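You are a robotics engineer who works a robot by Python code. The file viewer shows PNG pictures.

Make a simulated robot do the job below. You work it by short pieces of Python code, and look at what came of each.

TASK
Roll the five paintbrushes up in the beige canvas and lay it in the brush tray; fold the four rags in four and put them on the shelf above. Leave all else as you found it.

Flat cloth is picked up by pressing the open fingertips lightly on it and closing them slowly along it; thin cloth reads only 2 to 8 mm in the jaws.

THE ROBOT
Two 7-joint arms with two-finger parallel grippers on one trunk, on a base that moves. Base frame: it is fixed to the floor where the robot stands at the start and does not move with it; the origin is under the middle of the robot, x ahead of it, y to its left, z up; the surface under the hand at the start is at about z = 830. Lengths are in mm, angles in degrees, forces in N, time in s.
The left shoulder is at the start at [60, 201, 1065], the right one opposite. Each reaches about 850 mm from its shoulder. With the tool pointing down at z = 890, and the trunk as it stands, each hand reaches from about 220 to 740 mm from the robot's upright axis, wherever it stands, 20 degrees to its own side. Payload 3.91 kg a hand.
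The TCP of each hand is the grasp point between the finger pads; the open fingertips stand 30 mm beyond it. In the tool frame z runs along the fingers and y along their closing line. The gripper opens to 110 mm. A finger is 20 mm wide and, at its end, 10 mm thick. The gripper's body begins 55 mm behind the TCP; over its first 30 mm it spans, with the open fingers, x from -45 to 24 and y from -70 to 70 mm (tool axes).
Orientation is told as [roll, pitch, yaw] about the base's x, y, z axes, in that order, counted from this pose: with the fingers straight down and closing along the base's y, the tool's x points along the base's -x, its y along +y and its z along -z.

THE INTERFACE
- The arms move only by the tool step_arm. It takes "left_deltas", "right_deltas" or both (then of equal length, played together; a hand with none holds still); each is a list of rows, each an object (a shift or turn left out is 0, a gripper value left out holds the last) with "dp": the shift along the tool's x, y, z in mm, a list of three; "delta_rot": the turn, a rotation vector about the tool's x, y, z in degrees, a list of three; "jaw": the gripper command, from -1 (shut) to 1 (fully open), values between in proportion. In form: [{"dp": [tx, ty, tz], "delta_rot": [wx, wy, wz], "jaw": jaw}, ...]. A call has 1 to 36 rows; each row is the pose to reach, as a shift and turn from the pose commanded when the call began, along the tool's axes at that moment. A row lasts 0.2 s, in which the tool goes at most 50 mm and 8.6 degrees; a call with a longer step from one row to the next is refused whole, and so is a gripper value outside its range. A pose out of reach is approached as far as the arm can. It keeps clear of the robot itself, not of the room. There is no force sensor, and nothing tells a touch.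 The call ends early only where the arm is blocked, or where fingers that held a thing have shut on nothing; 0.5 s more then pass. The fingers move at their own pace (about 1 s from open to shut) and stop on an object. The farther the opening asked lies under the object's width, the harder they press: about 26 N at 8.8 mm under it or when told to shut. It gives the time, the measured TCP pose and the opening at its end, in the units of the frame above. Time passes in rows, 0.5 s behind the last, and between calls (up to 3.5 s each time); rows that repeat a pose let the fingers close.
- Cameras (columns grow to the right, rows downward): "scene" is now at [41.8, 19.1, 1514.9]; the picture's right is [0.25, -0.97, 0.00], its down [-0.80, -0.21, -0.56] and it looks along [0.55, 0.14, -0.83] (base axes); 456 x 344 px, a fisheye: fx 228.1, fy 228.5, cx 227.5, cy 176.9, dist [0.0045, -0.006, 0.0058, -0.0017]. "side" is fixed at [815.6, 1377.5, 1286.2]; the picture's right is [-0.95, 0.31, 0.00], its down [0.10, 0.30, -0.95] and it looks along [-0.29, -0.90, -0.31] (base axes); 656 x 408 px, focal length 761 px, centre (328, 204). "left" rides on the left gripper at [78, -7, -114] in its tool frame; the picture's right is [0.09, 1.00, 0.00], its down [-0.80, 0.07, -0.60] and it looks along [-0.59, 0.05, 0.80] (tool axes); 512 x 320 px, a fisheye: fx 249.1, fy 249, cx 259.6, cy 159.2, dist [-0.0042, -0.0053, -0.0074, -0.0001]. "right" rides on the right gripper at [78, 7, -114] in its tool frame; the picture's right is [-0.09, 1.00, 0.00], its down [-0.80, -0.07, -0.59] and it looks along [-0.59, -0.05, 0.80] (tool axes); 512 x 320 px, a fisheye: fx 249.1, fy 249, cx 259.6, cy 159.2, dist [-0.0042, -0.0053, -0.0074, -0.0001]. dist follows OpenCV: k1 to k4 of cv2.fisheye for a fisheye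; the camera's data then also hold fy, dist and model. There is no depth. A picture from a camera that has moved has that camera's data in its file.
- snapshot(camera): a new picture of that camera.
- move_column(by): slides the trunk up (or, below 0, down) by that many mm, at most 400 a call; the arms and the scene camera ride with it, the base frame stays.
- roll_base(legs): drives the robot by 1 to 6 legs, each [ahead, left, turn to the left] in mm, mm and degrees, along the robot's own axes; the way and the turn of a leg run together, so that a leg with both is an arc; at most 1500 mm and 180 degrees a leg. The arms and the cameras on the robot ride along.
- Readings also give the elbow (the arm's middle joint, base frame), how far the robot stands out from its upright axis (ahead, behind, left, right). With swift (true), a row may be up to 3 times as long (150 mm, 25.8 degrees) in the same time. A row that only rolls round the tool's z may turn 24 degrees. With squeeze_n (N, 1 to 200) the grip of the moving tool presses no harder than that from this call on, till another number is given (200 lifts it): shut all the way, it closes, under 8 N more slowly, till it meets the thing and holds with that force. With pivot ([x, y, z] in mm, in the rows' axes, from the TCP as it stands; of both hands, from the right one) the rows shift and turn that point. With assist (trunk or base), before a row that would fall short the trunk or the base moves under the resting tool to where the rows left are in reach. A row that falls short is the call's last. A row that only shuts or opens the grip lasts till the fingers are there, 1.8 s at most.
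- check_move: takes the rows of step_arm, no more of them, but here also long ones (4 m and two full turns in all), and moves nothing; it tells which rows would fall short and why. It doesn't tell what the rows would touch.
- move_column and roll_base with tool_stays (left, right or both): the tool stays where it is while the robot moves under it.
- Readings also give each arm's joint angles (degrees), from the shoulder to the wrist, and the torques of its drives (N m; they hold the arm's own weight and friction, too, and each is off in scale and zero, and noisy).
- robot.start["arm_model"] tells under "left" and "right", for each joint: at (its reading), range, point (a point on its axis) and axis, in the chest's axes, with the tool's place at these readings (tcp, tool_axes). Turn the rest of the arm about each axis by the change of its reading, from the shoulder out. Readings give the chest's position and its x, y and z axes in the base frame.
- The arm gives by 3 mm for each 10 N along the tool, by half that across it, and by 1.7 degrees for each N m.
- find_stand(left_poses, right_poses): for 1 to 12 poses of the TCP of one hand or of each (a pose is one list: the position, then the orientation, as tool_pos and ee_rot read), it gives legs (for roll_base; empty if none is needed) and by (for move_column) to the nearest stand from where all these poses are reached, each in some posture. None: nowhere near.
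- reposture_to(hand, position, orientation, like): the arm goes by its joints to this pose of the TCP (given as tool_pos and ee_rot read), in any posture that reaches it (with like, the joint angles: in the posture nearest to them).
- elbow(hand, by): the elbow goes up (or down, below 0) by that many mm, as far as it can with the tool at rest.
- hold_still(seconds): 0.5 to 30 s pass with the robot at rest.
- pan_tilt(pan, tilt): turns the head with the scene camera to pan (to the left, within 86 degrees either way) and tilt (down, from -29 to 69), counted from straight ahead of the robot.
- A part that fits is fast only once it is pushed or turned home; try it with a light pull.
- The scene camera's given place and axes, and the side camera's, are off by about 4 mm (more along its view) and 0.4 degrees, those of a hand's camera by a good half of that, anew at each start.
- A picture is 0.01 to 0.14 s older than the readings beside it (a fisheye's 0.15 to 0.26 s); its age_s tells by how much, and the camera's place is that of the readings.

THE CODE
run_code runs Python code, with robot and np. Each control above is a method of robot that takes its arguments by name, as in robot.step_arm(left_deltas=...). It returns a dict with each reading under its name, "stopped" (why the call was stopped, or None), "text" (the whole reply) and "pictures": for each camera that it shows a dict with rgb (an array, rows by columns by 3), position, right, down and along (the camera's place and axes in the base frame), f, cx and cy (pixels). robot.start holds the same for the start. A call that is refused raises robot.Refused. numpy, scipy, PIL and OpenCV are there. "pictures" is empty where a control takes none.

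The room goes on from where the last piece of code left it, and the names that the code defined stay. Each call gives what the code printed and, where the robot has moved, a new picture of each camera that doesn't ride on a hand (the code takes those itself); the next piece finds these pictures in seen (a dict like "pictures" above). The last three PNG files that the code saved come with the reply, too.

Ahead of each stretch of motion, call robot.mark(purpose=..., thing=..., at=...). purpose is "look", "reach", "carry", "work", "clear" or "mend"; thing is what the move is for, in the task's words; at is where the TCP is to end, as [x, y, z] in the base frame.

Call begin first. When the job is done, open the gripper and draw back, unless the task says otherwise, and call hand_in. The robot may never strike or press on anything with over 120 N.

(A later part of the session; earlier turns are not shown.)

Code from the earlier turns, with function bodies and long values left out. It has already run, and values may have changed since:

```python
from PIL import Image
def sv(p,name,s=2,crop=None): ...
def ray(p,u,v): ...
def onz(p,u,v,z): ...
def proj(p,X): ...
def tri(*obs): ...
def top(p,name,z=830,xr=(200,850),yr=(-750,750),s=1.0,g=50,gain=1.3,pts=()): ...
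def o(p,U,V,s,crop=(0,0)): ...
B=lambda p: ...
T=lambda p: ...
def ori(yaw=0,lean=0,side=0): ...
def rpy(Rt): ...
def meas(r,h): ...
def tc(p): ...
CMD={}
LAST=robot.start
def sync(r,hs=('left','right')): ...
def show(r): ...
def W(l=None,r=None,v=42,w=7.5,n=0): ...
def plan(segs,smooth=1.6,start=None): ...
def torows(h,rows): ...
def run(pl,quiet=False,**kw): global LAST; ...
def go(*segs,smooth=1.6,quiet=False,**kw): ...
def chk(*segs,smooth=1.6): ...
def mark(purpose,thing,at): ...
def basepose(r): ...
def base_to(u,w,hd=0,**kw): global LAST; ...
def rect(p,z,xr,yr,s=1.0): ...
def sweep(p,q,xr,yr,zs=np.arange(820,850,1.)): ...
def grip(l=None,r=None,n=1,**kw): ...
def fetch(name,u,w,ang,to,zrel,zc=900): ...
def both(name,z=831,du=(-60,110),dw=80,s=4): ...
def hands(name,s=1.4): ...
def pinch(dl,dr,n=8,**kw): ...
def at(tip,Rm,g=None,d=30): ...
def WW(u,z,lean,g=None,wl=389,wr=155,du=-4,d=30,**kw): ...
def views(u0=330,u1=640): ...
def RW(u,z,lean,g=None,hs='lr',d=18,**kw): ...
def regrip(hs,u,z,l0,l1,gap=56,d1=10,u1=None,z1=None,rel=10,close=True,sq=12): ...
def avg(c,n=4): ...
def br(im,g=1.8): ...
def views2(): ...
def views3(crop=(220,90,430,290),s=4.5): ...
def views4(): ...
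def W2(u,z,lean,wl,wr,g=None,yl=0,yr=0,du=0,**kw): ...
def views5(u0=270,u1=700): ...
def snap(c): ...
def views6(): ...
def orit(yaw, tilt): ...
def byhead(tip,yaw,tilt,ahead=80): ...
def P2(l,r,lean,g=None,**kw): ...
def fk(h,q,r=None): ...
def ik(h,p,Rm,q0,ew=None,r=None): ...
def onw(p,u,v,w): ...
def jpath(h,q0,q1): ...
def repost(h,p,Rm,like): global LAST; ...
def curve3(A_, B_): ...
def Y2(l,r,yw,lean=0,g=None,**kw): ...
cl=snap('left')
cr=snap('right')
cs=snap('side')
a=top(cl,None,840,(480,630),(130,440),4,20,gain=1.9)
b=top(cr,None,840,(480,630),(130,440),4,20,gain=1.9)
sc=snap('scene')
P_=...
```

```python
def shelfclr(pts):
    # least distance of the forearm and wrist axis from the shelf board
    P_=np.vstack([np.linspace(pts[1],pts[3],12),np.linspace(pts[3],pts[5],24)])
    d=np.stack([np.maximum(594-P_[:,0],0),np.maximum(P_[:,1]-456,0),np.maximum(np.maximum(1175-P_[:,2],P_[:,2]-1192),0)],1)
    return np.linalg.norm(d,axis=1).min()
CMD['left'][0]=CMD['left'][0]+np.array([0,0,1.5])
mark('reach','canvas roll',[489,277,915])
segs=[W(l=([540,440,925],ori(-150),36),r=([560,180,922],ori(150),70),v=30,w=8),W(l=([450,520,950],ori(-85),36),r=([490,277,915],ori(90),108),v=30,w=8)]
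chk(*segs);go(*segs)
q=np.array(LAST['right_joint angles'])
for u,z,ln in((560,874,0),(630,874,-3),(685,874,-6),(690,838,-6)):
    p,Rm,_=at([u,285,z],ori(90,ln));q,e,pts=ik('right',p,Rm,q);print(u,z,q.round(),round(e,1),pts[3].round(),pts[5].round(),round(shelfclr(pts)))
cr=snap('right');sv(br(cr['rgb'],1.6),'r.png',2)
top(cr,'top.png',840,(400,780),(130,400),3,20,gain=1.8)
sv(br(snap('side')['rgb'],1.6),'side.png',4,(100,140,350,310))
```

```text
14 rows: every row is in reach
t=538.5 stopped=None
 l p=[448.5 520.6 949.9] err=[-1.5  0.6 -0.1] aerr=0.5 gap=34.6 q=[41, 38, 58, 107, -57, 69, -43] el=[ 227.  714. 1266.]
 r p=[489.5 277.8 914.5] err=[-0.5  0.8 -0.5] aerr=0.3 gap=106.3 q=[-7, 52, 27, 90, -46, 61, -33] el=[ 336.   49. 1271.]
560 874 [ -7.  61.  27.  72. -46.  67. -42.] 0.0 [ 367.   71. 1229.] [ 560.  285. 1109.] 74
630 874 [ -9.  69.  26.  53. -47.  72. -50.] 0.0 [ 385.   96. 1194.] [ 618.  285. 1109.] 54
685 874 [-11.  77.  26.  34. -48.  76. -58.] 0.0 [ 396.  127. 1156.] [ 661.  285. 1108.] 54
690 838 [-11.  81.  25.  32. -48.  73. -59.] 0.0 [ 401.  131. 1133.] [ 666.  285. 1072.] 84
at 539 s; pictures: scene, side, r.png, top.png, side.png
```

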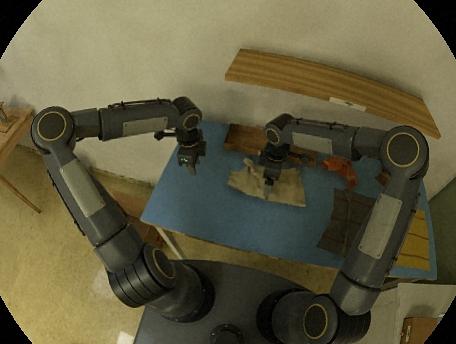

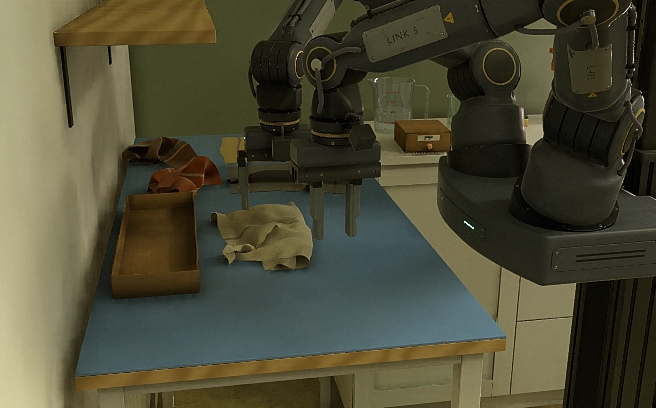

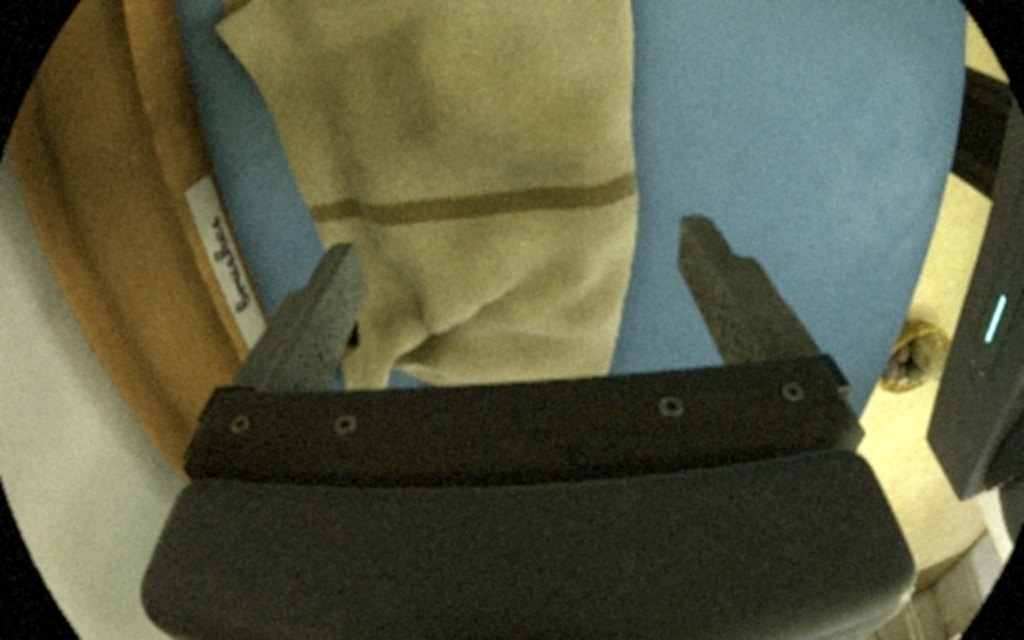

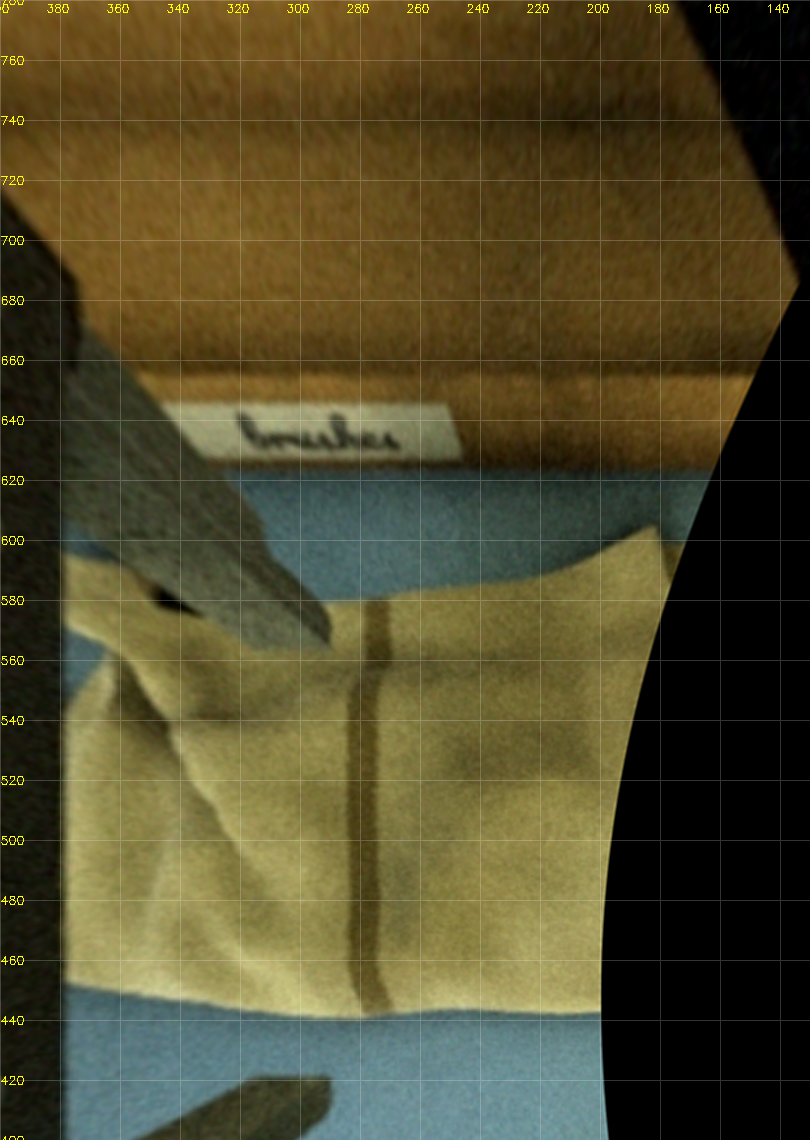

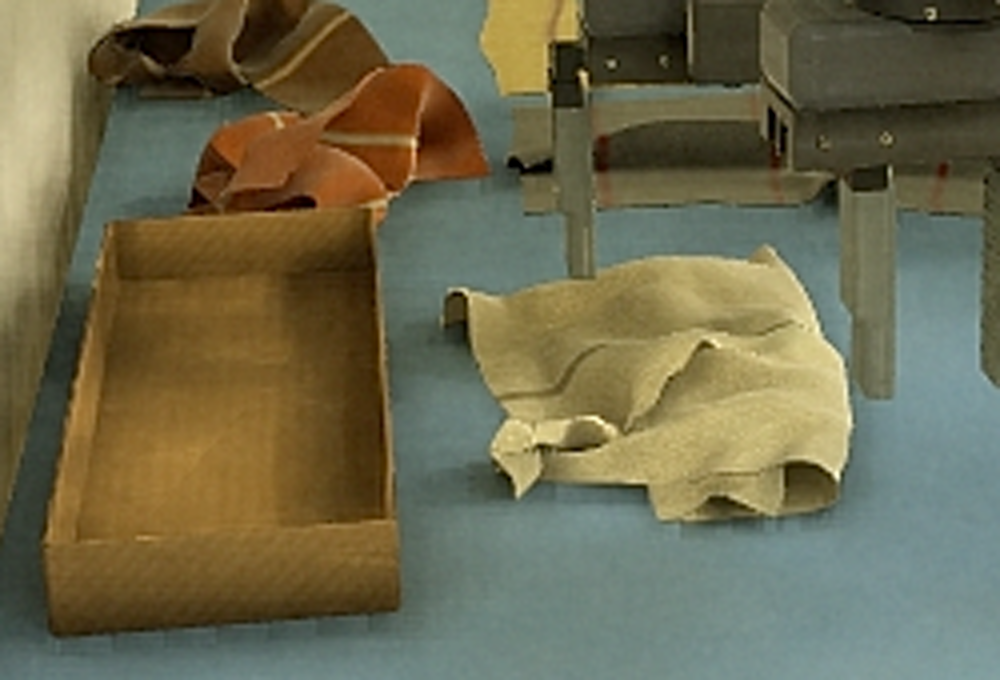

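```python
mark('reach','canvas roll',[488,277,863.5])
go(W(r=([487.5,277,914],ori(90),110),n=1),quiet=True)
r=robot.move_column(by=-44);LAST=r;sync(r);show(r)
go(W(r=([487.5,277,863.6],ori(90),110),v=5))
sv(br(snap('right')['rgb'],1.6),'r0.png',1.5)
run({'right':[(np.array([487.5+d,277,863.6]),ori(90),g) for d,g in((0.4,102),(0.8,94),(1.2,87),(1.6,80),(2,74),(2.4,68),(2.4,0))]},squeeze_n=5)
sv(br(snap('right')['rgb'],1.6),'r.png',2)
sv(br(snap('side')['rgb'],1.6),'side.png',6,(180,150,350,290))
```

```text
t=540.4 stopped=None
 l p=[448.8 520.5 906.3] err=[0. 0. 0.] aerr=0.0 gap=34.6 q=[41, 38, 58, 107, -57, 69, -43] el=[ 227.  714. 1222.]
 r p=[486.8 277.8 869.7] err=[0. 0. 0.] aerr=0.0 gap=109.5 q=[-7, 52, 27, 91, -46, 61, -33] el=[ 337.   48. 1227.]
t=541.3 stopped=None
 l p=[448.8 520.4 905.9] err=[ 0.  -0.1 -0.4] aerr=0.1 gap=34.6 q=[41, 39, 58, 107, -57, 69, -43] el=[ 227.  714. 1222.]
 r p=[487.8 277.  863.2] err=[ 0.3  0.  -0.4] aerr=0.4 gap=109.5 q=[-6, 52, 27, 91, -47, 60, -33] el=[ 339.   48. 1225.]
t=546.8 stopped=None
 l p=[448.8 520.4 905.9] err=[ 0.  -0.1 -0.4] aerr=0.0 gap=34.6 q=[41, 39, 58, 107, -57, 69, -43] el=[ 227.  714. 1222.]
 r p=[490.5 276.8 863.5] err=[ 0.6 -0.2 -0.1] aerr=0.2 gap=60.3 q=[-6, 53, 27, 90, -47, 60, -33] el=[ 340.   49. 1224.]
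at 547 s; pictures: scene, side, r0.png, r.png, side.png
```

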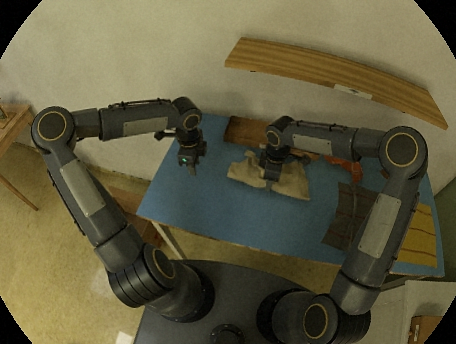

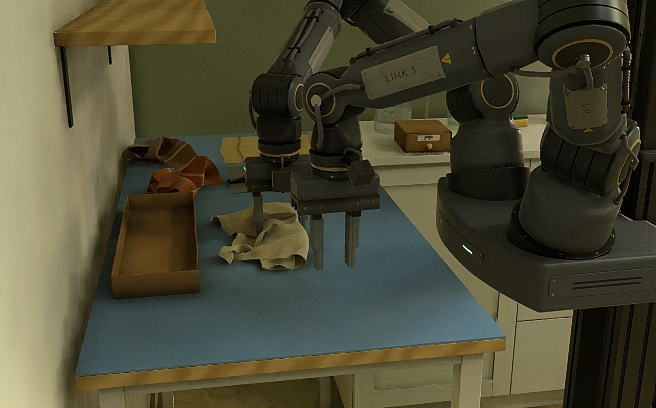

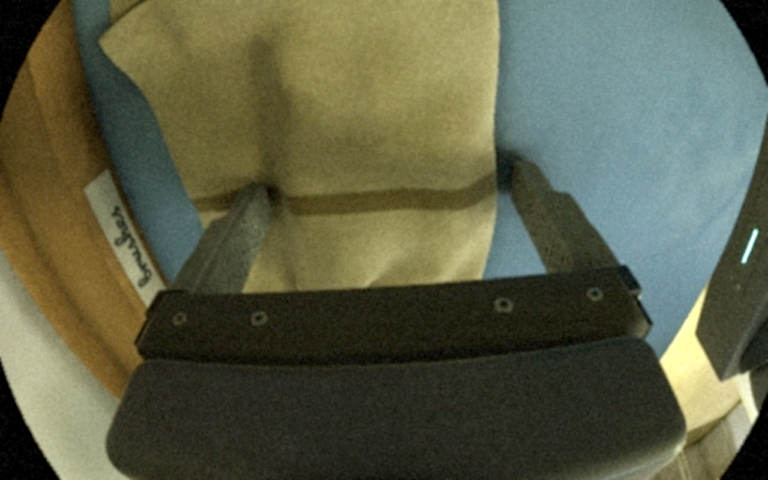

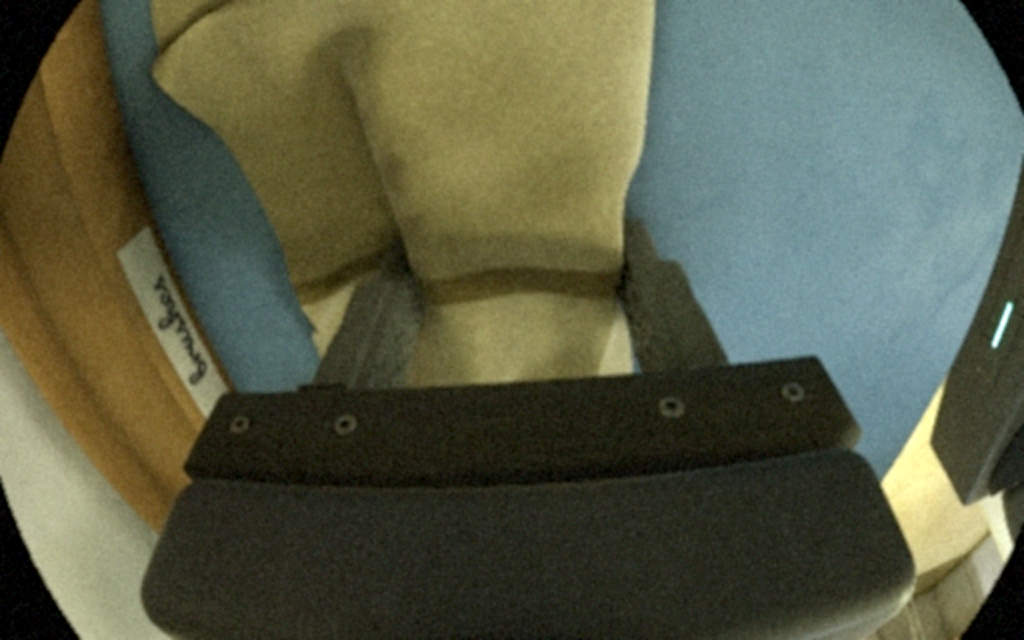

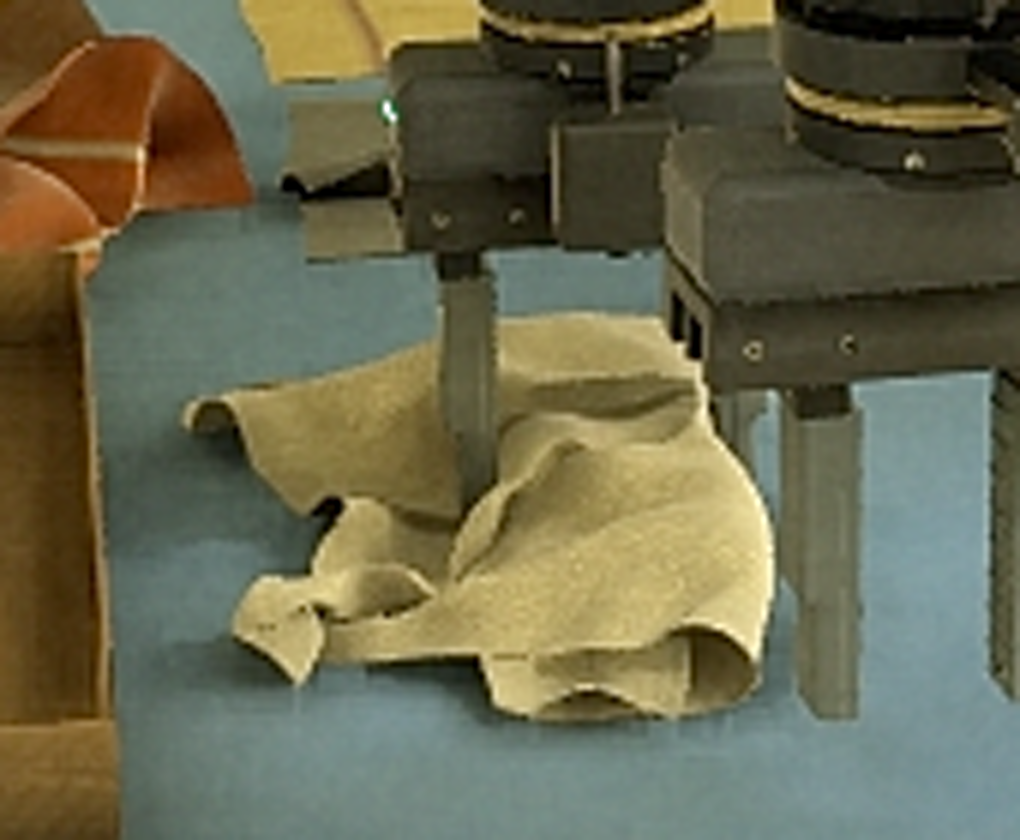

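```python
mark('carry','canvas roll',[490,280,950])
go(W(r=([490,277,880],ori(90),None),v=7),W(r=([488,280,952],ori(90),None),l=([420,540,935],ori(-70),36),v=14))
sv(br(snap('right')['rgb'],1.6),'r.png',2)
sv(br(snap('side')['rgb'],1.6),'side.png',6,(180,110,370,290))
sv(br(snap('scene')['rgb'],1.5),'scene.png',8,(205,120,335,215))
```

```text
t=549.7 stopped=None
 l p=[419.4 540.1 934.8] err=[-0.6  0.1 -0.2] aerr=0.1 gap=34.6 q=[47, 29, 60, 111, -49, 68, -35] el=[ 180.  707. 1257.]
 r p=[488.  279.9 951.9] err=[ 0.  -0.1 -0.1] aerr=0.1 gap=59.8 q=[-9, 45, 31, 86, -40, 71, -37] el=[ 308.   42. 1258.]
at 550 s; pictures: scene, side, r.png, side.png, scene.png
```

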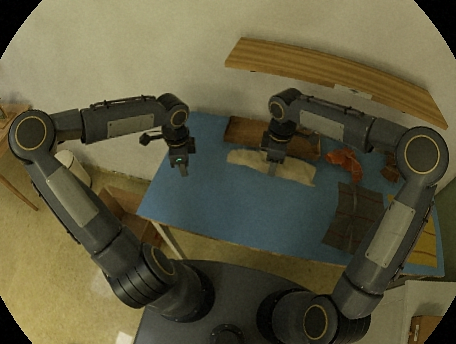

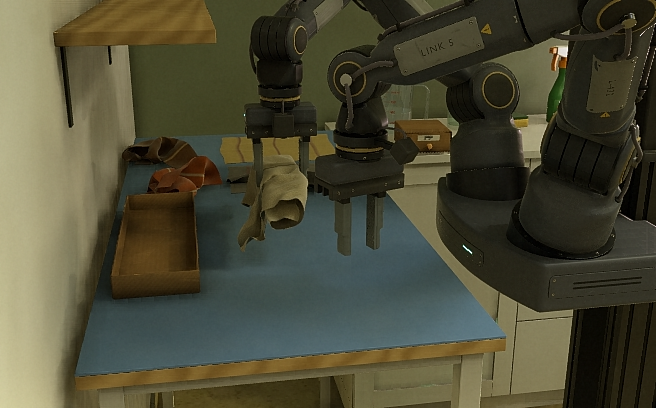

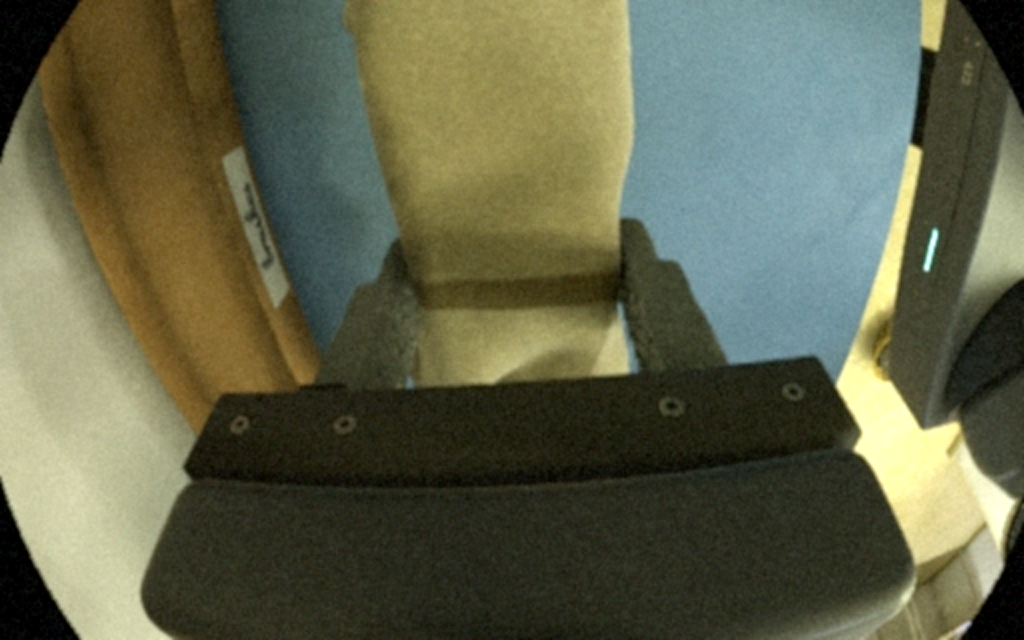

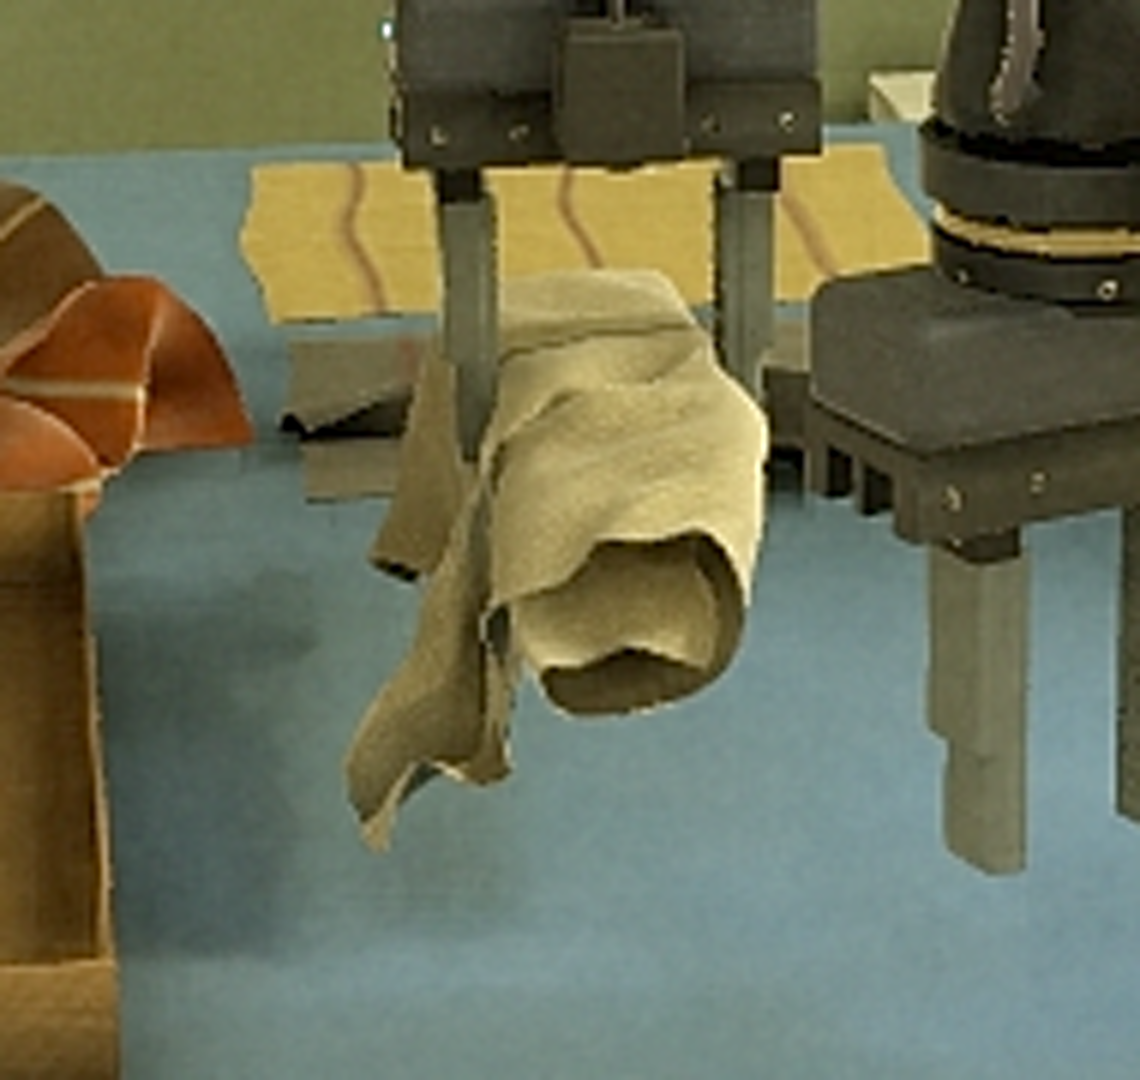

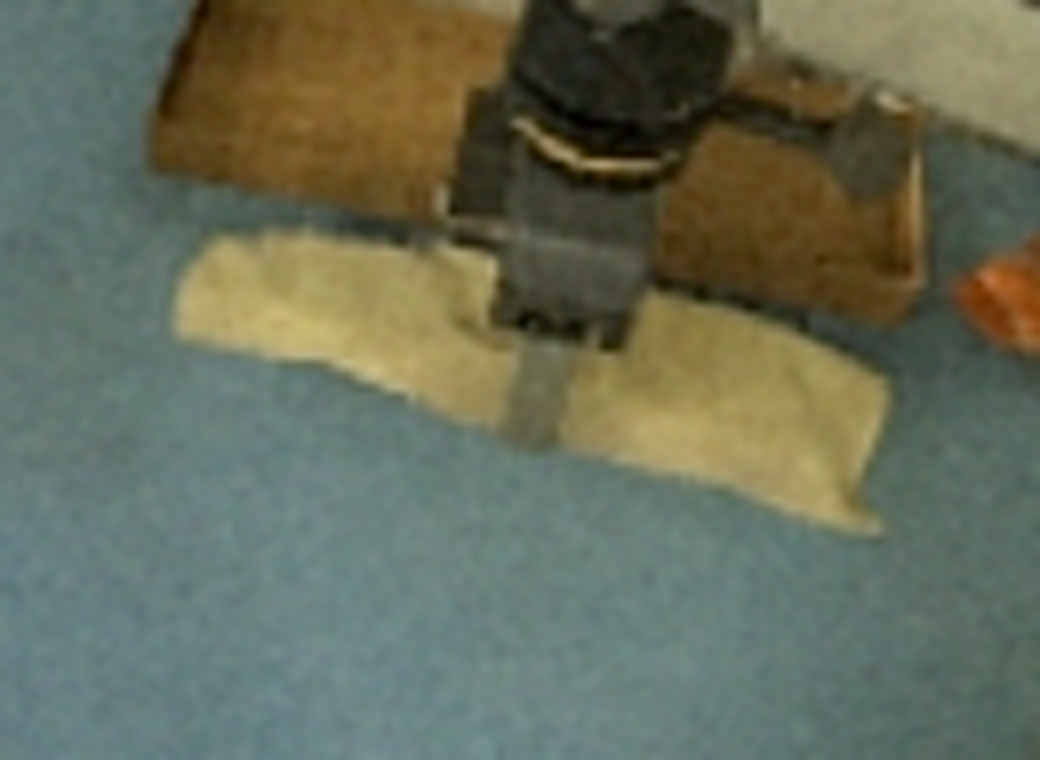

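```python
segs=[W(r=at([555,284,894],ori(90,-6)),v=18),W(r=at([610,287,881],ori(90,-6)),v=16),W(r=at([688,287,877],ori(90,-6)),v=14)]
chk(*segs)
mark('carry','canvas roll',[685,287,907])
go(*segs)
q=np.array(LAST['right_joint angles']);print('shelf clearance of arm axis',shelfclr(fk('right',q)[2]))
cr=snap('right');sv(br(cr['rgb'],1.8),'r.png',2)
top(cr,'top.png',868,(600,790),(190,370),5,10,gain=2.2)
sv(br(snap('side')['rgb'],1.8),'side.png',4,(60,20,300,310))
```

```text
15 rows: every row is in reach
t=553.1 stopped=None
 l p=[419.7 540.2 934.7] err=[-0.3  0.2 -0.3] aerr=0.2 gap=34.6 q=[47, 29, 60, 111, -49, 68, -35] el=[ 180.  707. 1257.]
 r p=[684.8 286.4 907.2] err=[-0.1 -0.6  0.4] aerr=0.2 gap=59.8 q=[-13, 75, 26, 31, -47, 81, -60] el=[ 389.  131. 1130.]
shelf clearance of arm axis 58.48613063906053
at 553 s; pictures: scene, side, r.png, top.png, side.png
```

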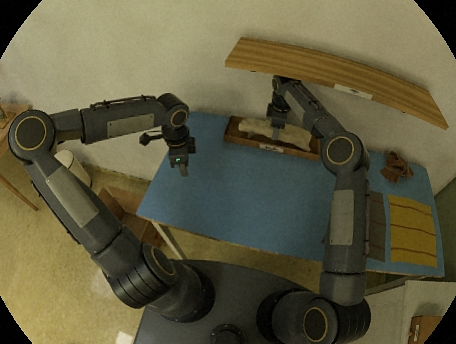

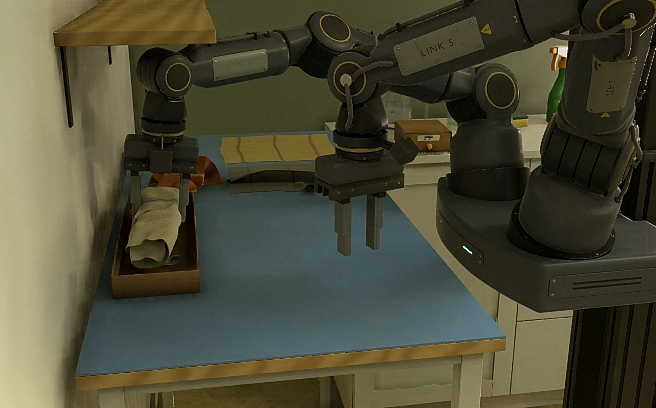

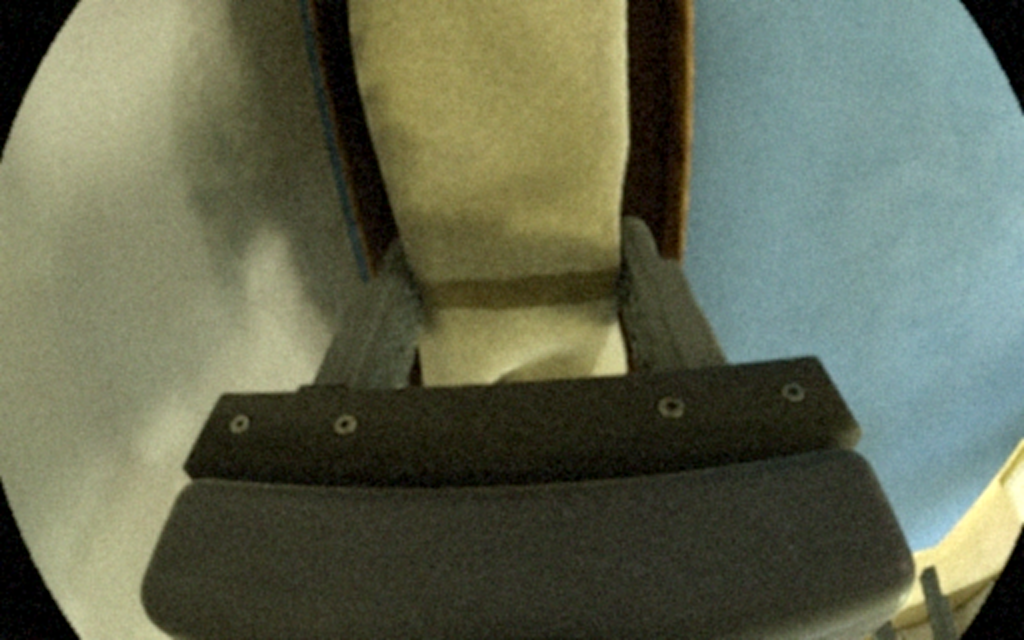

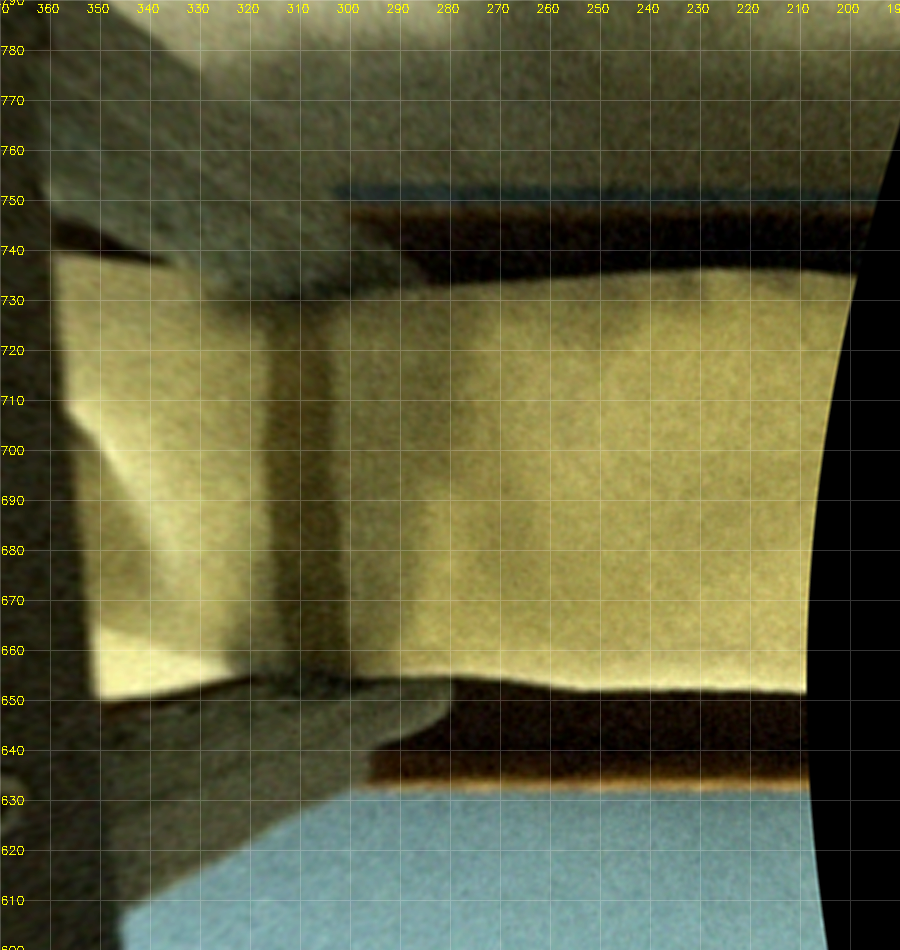

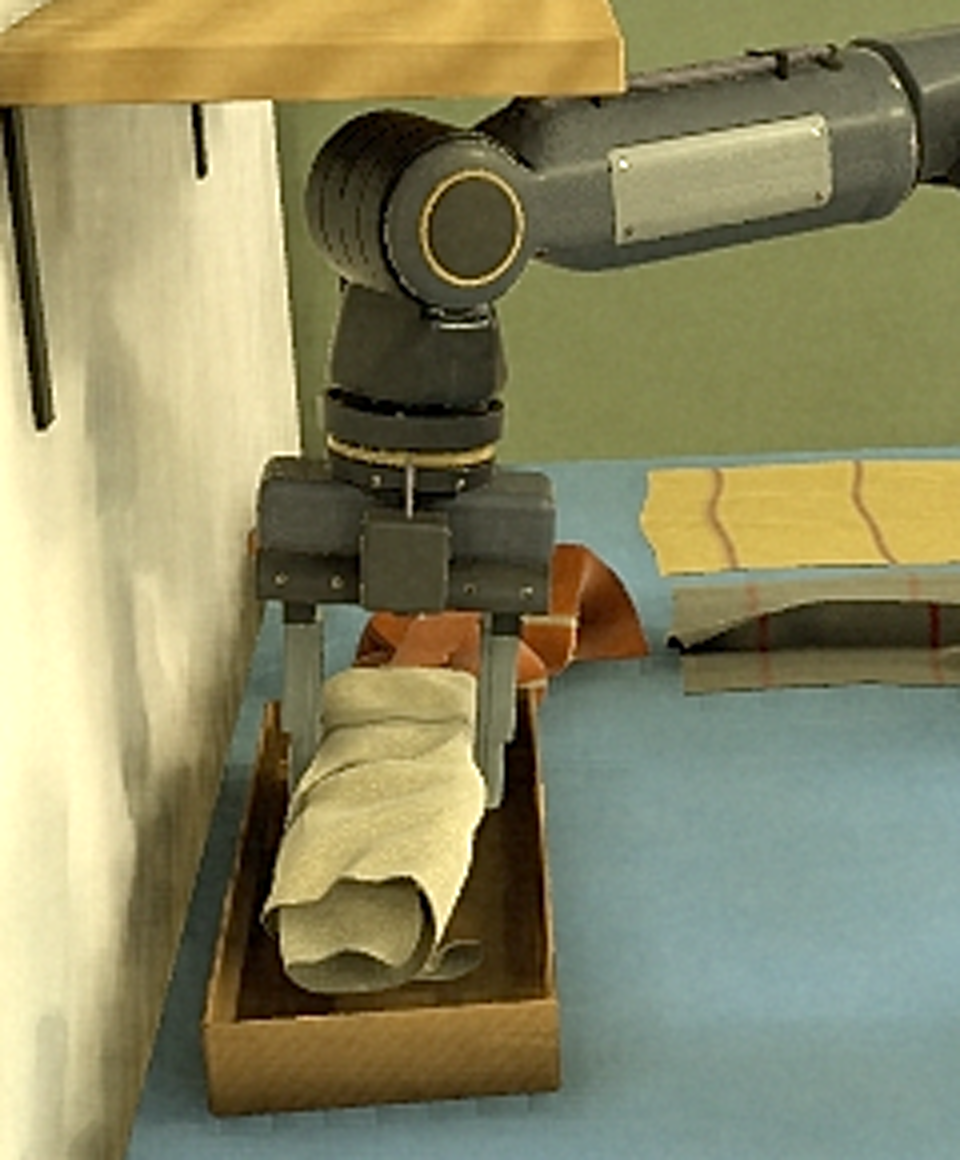

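```python
mark('carry','canvas roll',[689,287,873])
go(W(r=at([692,287,843.5],ori(90,-5)),v=7))
cr=snap('right');sv(br(cr['rgb'],1.8),'r.png',2)
sv(br(snap('side')['rgb'],1.8),'side.png',6,(90,140,230,310))
```

```text
t=555.6 stopped=None
 l p=[419.7 540.1 934.7] err=[-0.3  0.1 -0.3] aerr=0.2 gap=34.6 q=[47, 29, 60, 111, -49, 68, -35] el=[ 180.  707. 1257.]
 r p=[689.9 286.  874. ] err=[ 0.5 -1.   0.6] aerr=0.1 gap=59.8 q=[-13, 79, 26, 27, -46, 81, -62] el=[ 395.  139. 1106.]
at 556 s; pictures: scene, side, r.png, side.png
```

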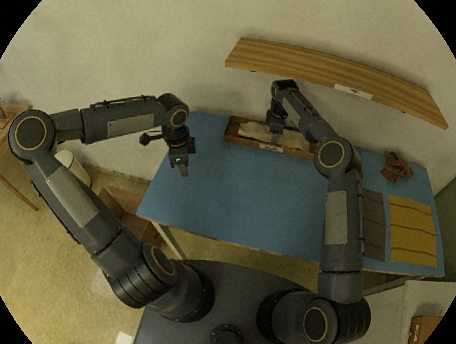

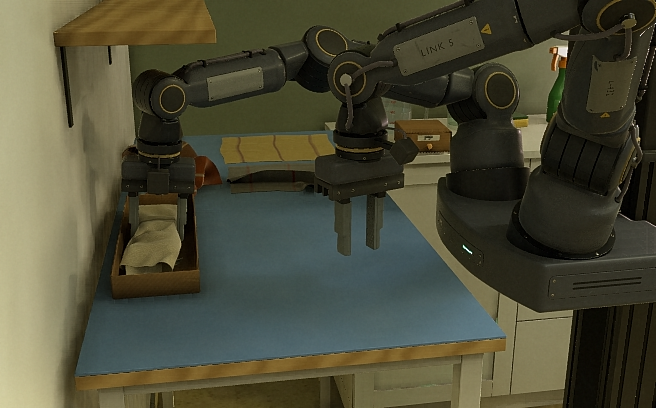

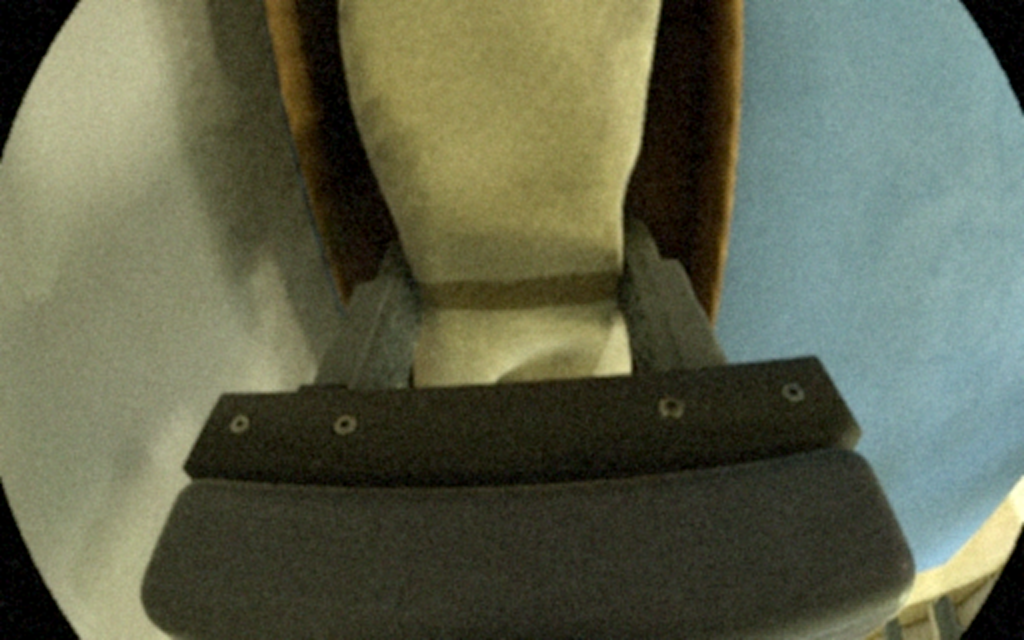

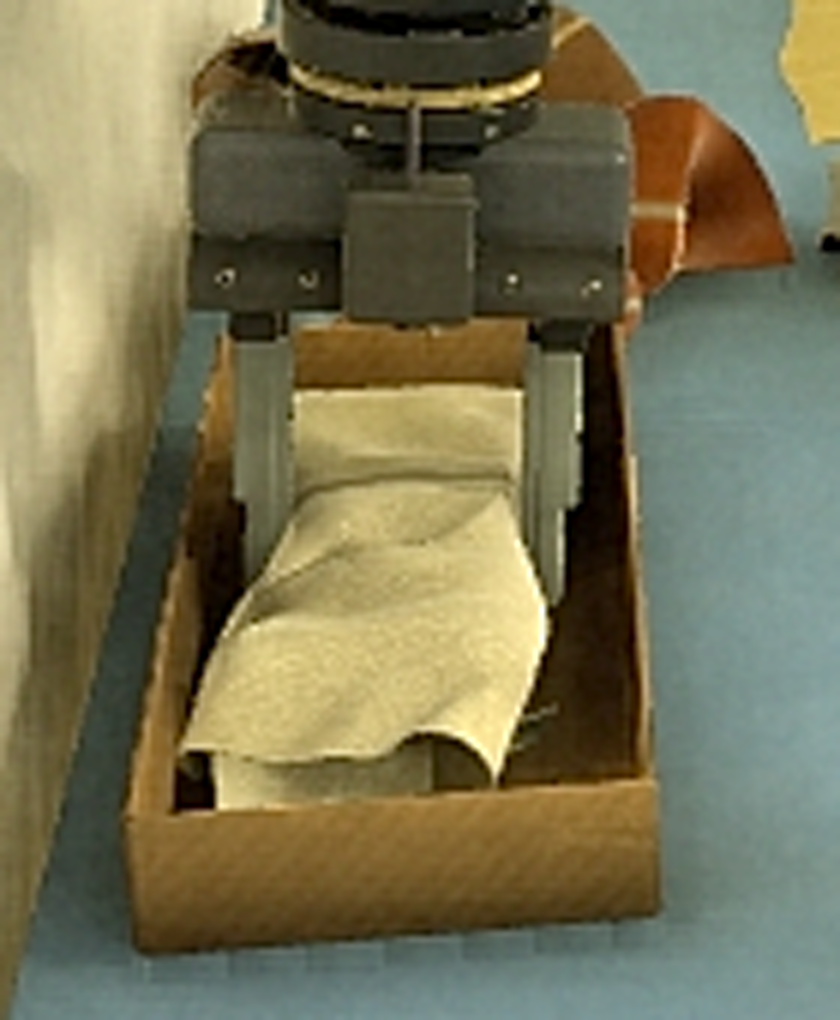

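```python
mark('carry','canvas roll',[689,287,870])
go(W(r=at([691.5,287,840.5],ori(90,-5)),v=4))
mark('clear','canvas roll',[685,287,910])
go(W(r=at([691.5,287,841],ori(90,-5),72),n=2),W(r=at([691,287,860],ori(90,-5),75),v=8),W(r=at([690,287,879],ori(90,-6),88),v=8))
cr=snap('right');sv(br(cr['rgb'],1.8),'r.png',2)
sv(br(snap('side')['rgb'],1.8),'side.png',6,(90,140,230,310))
```

```text
t=556.7 stopped=None
 l p=[419.7 540.2 934.7] err=[-0.3  0.2 -0.3] aerr=0.2 gap=34.6 q=[47, 29, 60, 111, -49, 68, -35] el=[ 180.  707. 1257.]
 r p=[688.8 286.4 871. ] err=[-0.1 -0.6  0.6] aerr=0.1 gap=59.8 q=[-13, 79, 26, 28, -46, 80, -61] el=[ 395.  138. 1106.]
t=558.8 stopped=None
 l p=[419.7 540.2 934.7] err=[-0.3  0.2 -0.3] aerr=0.2 gap=34.6 q=[47, 29, 60, 111, -49, 68, -35] el=[ 180.  707. 1257.]
 r p=[686.8 286.3 909.3] err=[-0.  -0.7  0.5] aerr=0.2 gap=86.6 q=[-14, 76, 25, 28, -46, 83, -61] el=[ 389.  137. 1126.]
at 559 s; pictures: scene, side, r.png, side.png
```

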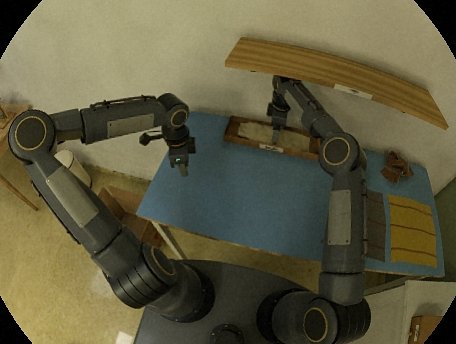

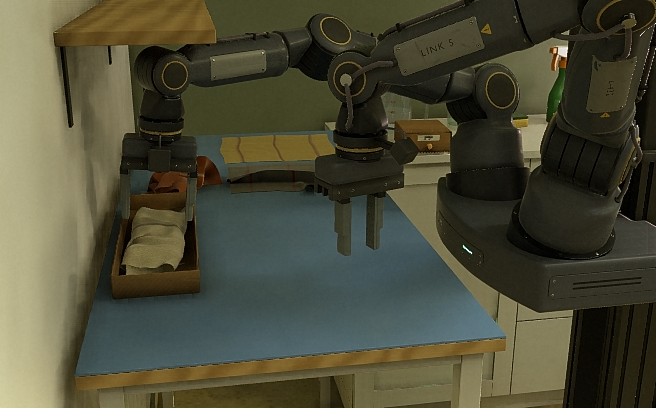

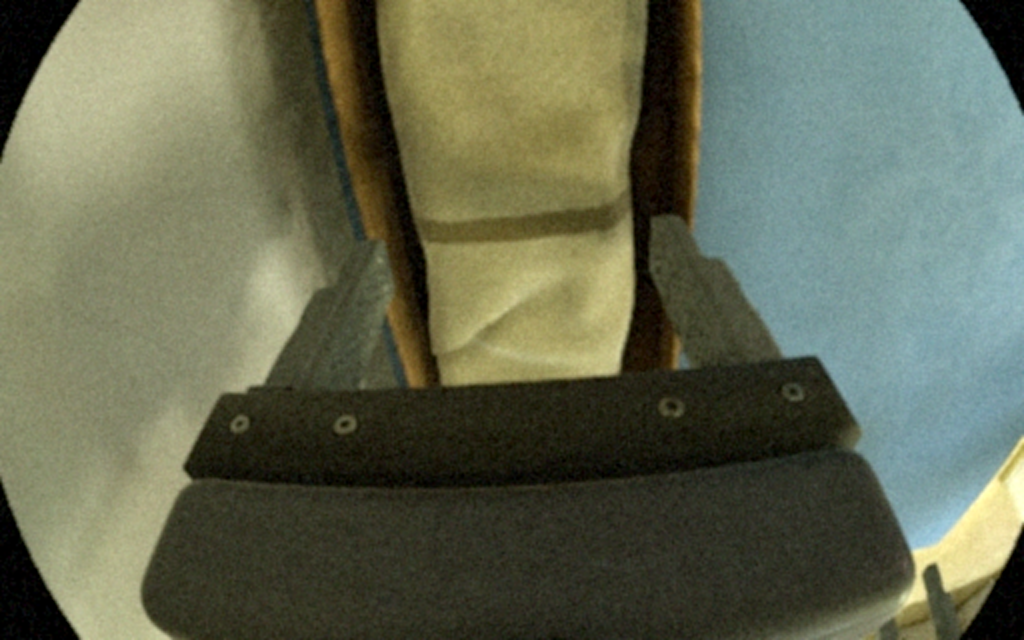

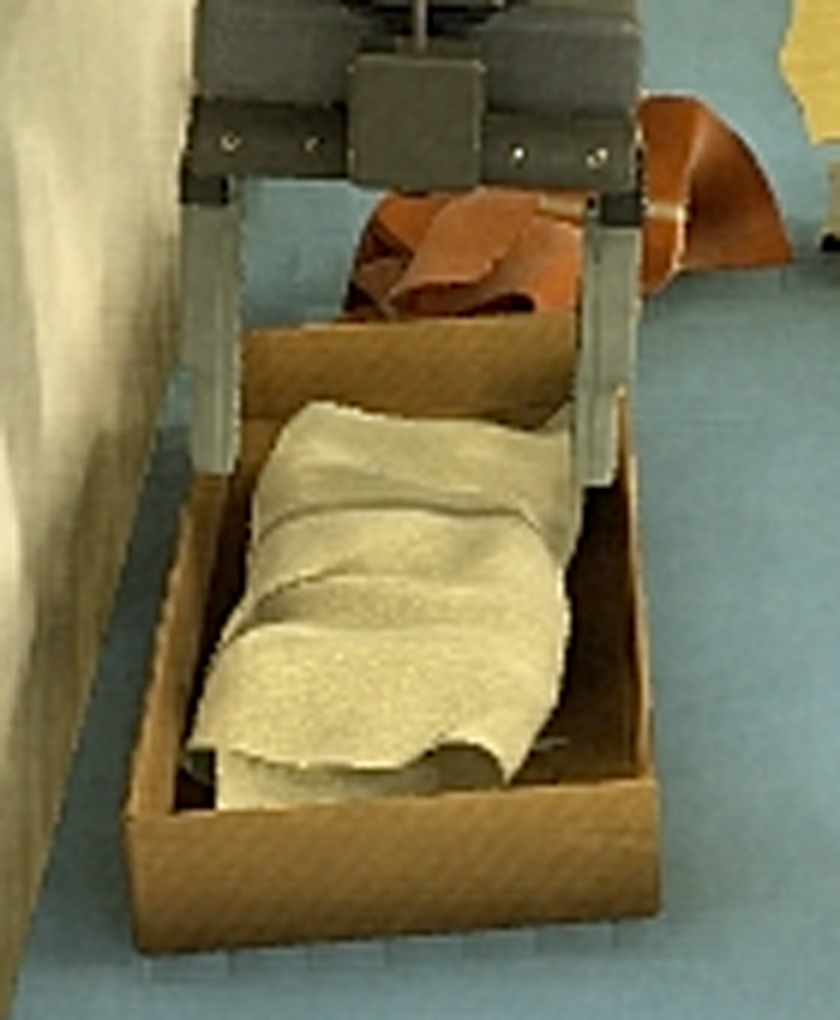

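```python
mark('clear','canvas roll',[470,190,935])
go(W(r=at([600,280,885],ori(90,-6),70),v=30),W(r=([470,190,935],ori(90),40),l=([420,430,935],ori(-90),40),v=40),squeeze_n=200)
sc=snap('scene');sv(br(sc['rgb'],1.6),'scene0.png',8,(210,100,340,175))
cs=snap('side')
top(sc,'top0.png',850,(-350,800),(-900,100),1,50)
print(LAST['stands out'])
```

```text
t=561.9 stopped=None
 l p=[420.4 429.4 934.7] err=[ 0.4 -0.6 -0.3] aerr=0.4 gap=40.6 q=[28, 39, 61, 110, -54, 73, -33] el=[ 255.  678. 1233.]
 r p=[470.2 188.9 935.2] err=[ 0.2 -1.1  0.2] aerr=0.5 gap=39.0 q=[4, 36, 31, 98, -40, 65, -44] el=[ 271.  -16. 1273.]
[520.0, 290.0, 460.0, 380.0]
at 562 s; pictures: scene, side, scene0.png, top0.png
```

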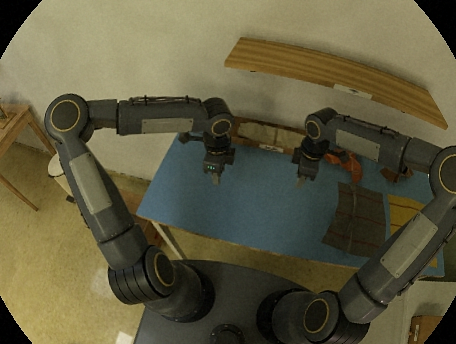

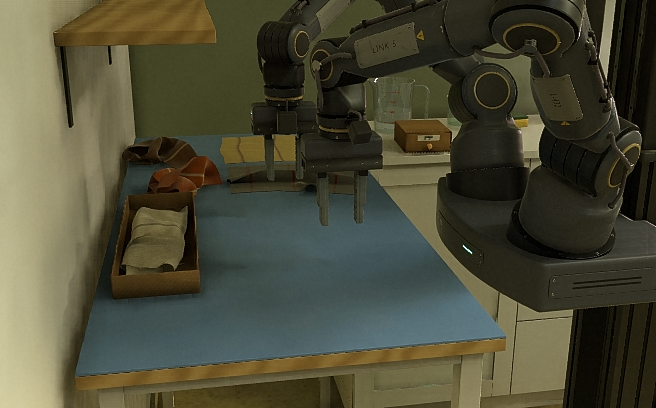

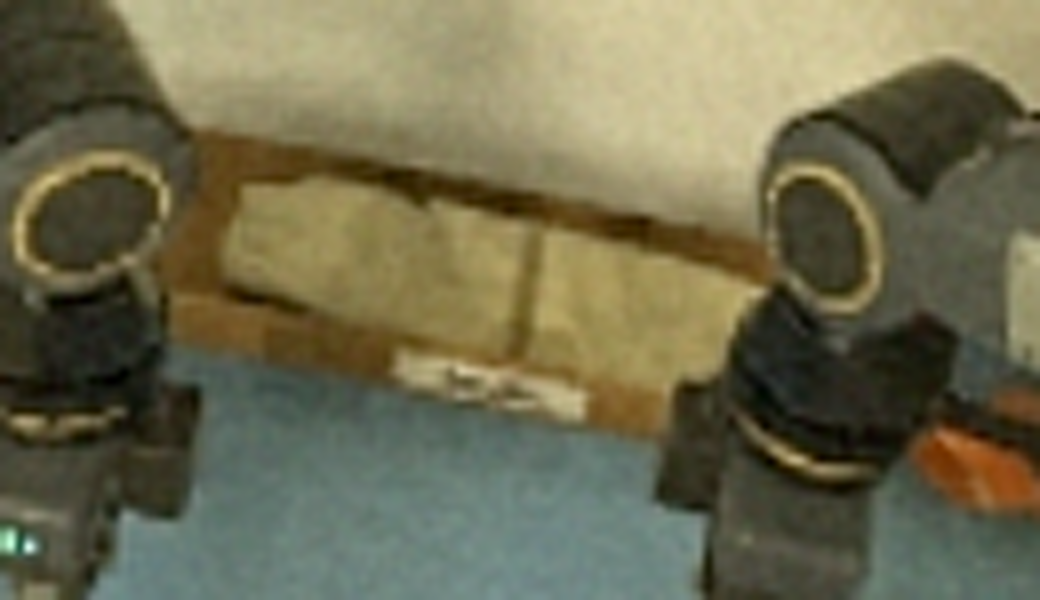

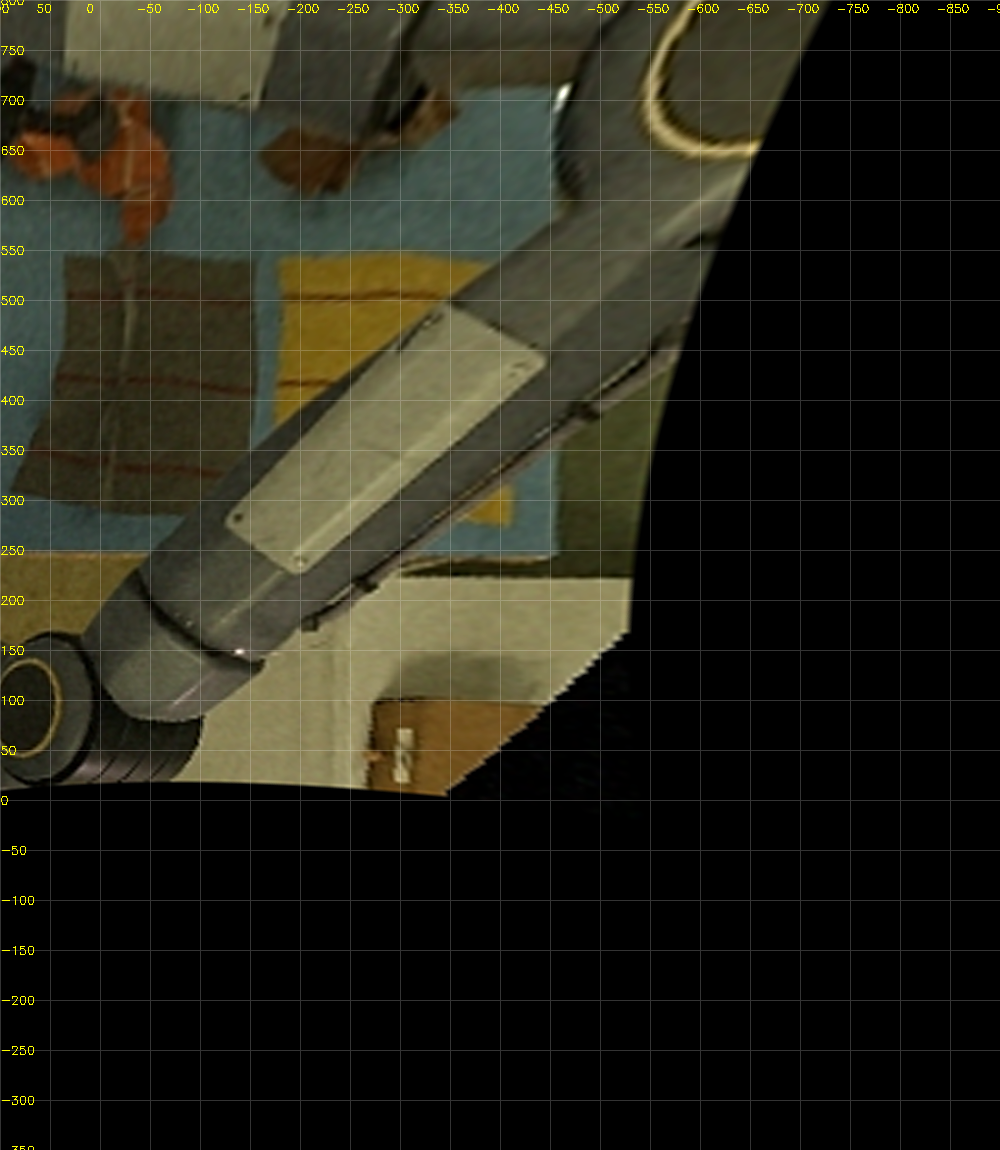

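```python
sv(br(sc['rgb'],1.6),'scene.png',10,(366,254,456,344))
sv(br(cs['rgb'],1.6),'side.png',5,(310,40,590,260))
```

```text
at 562 s; pictures: scene.png, side.png
```

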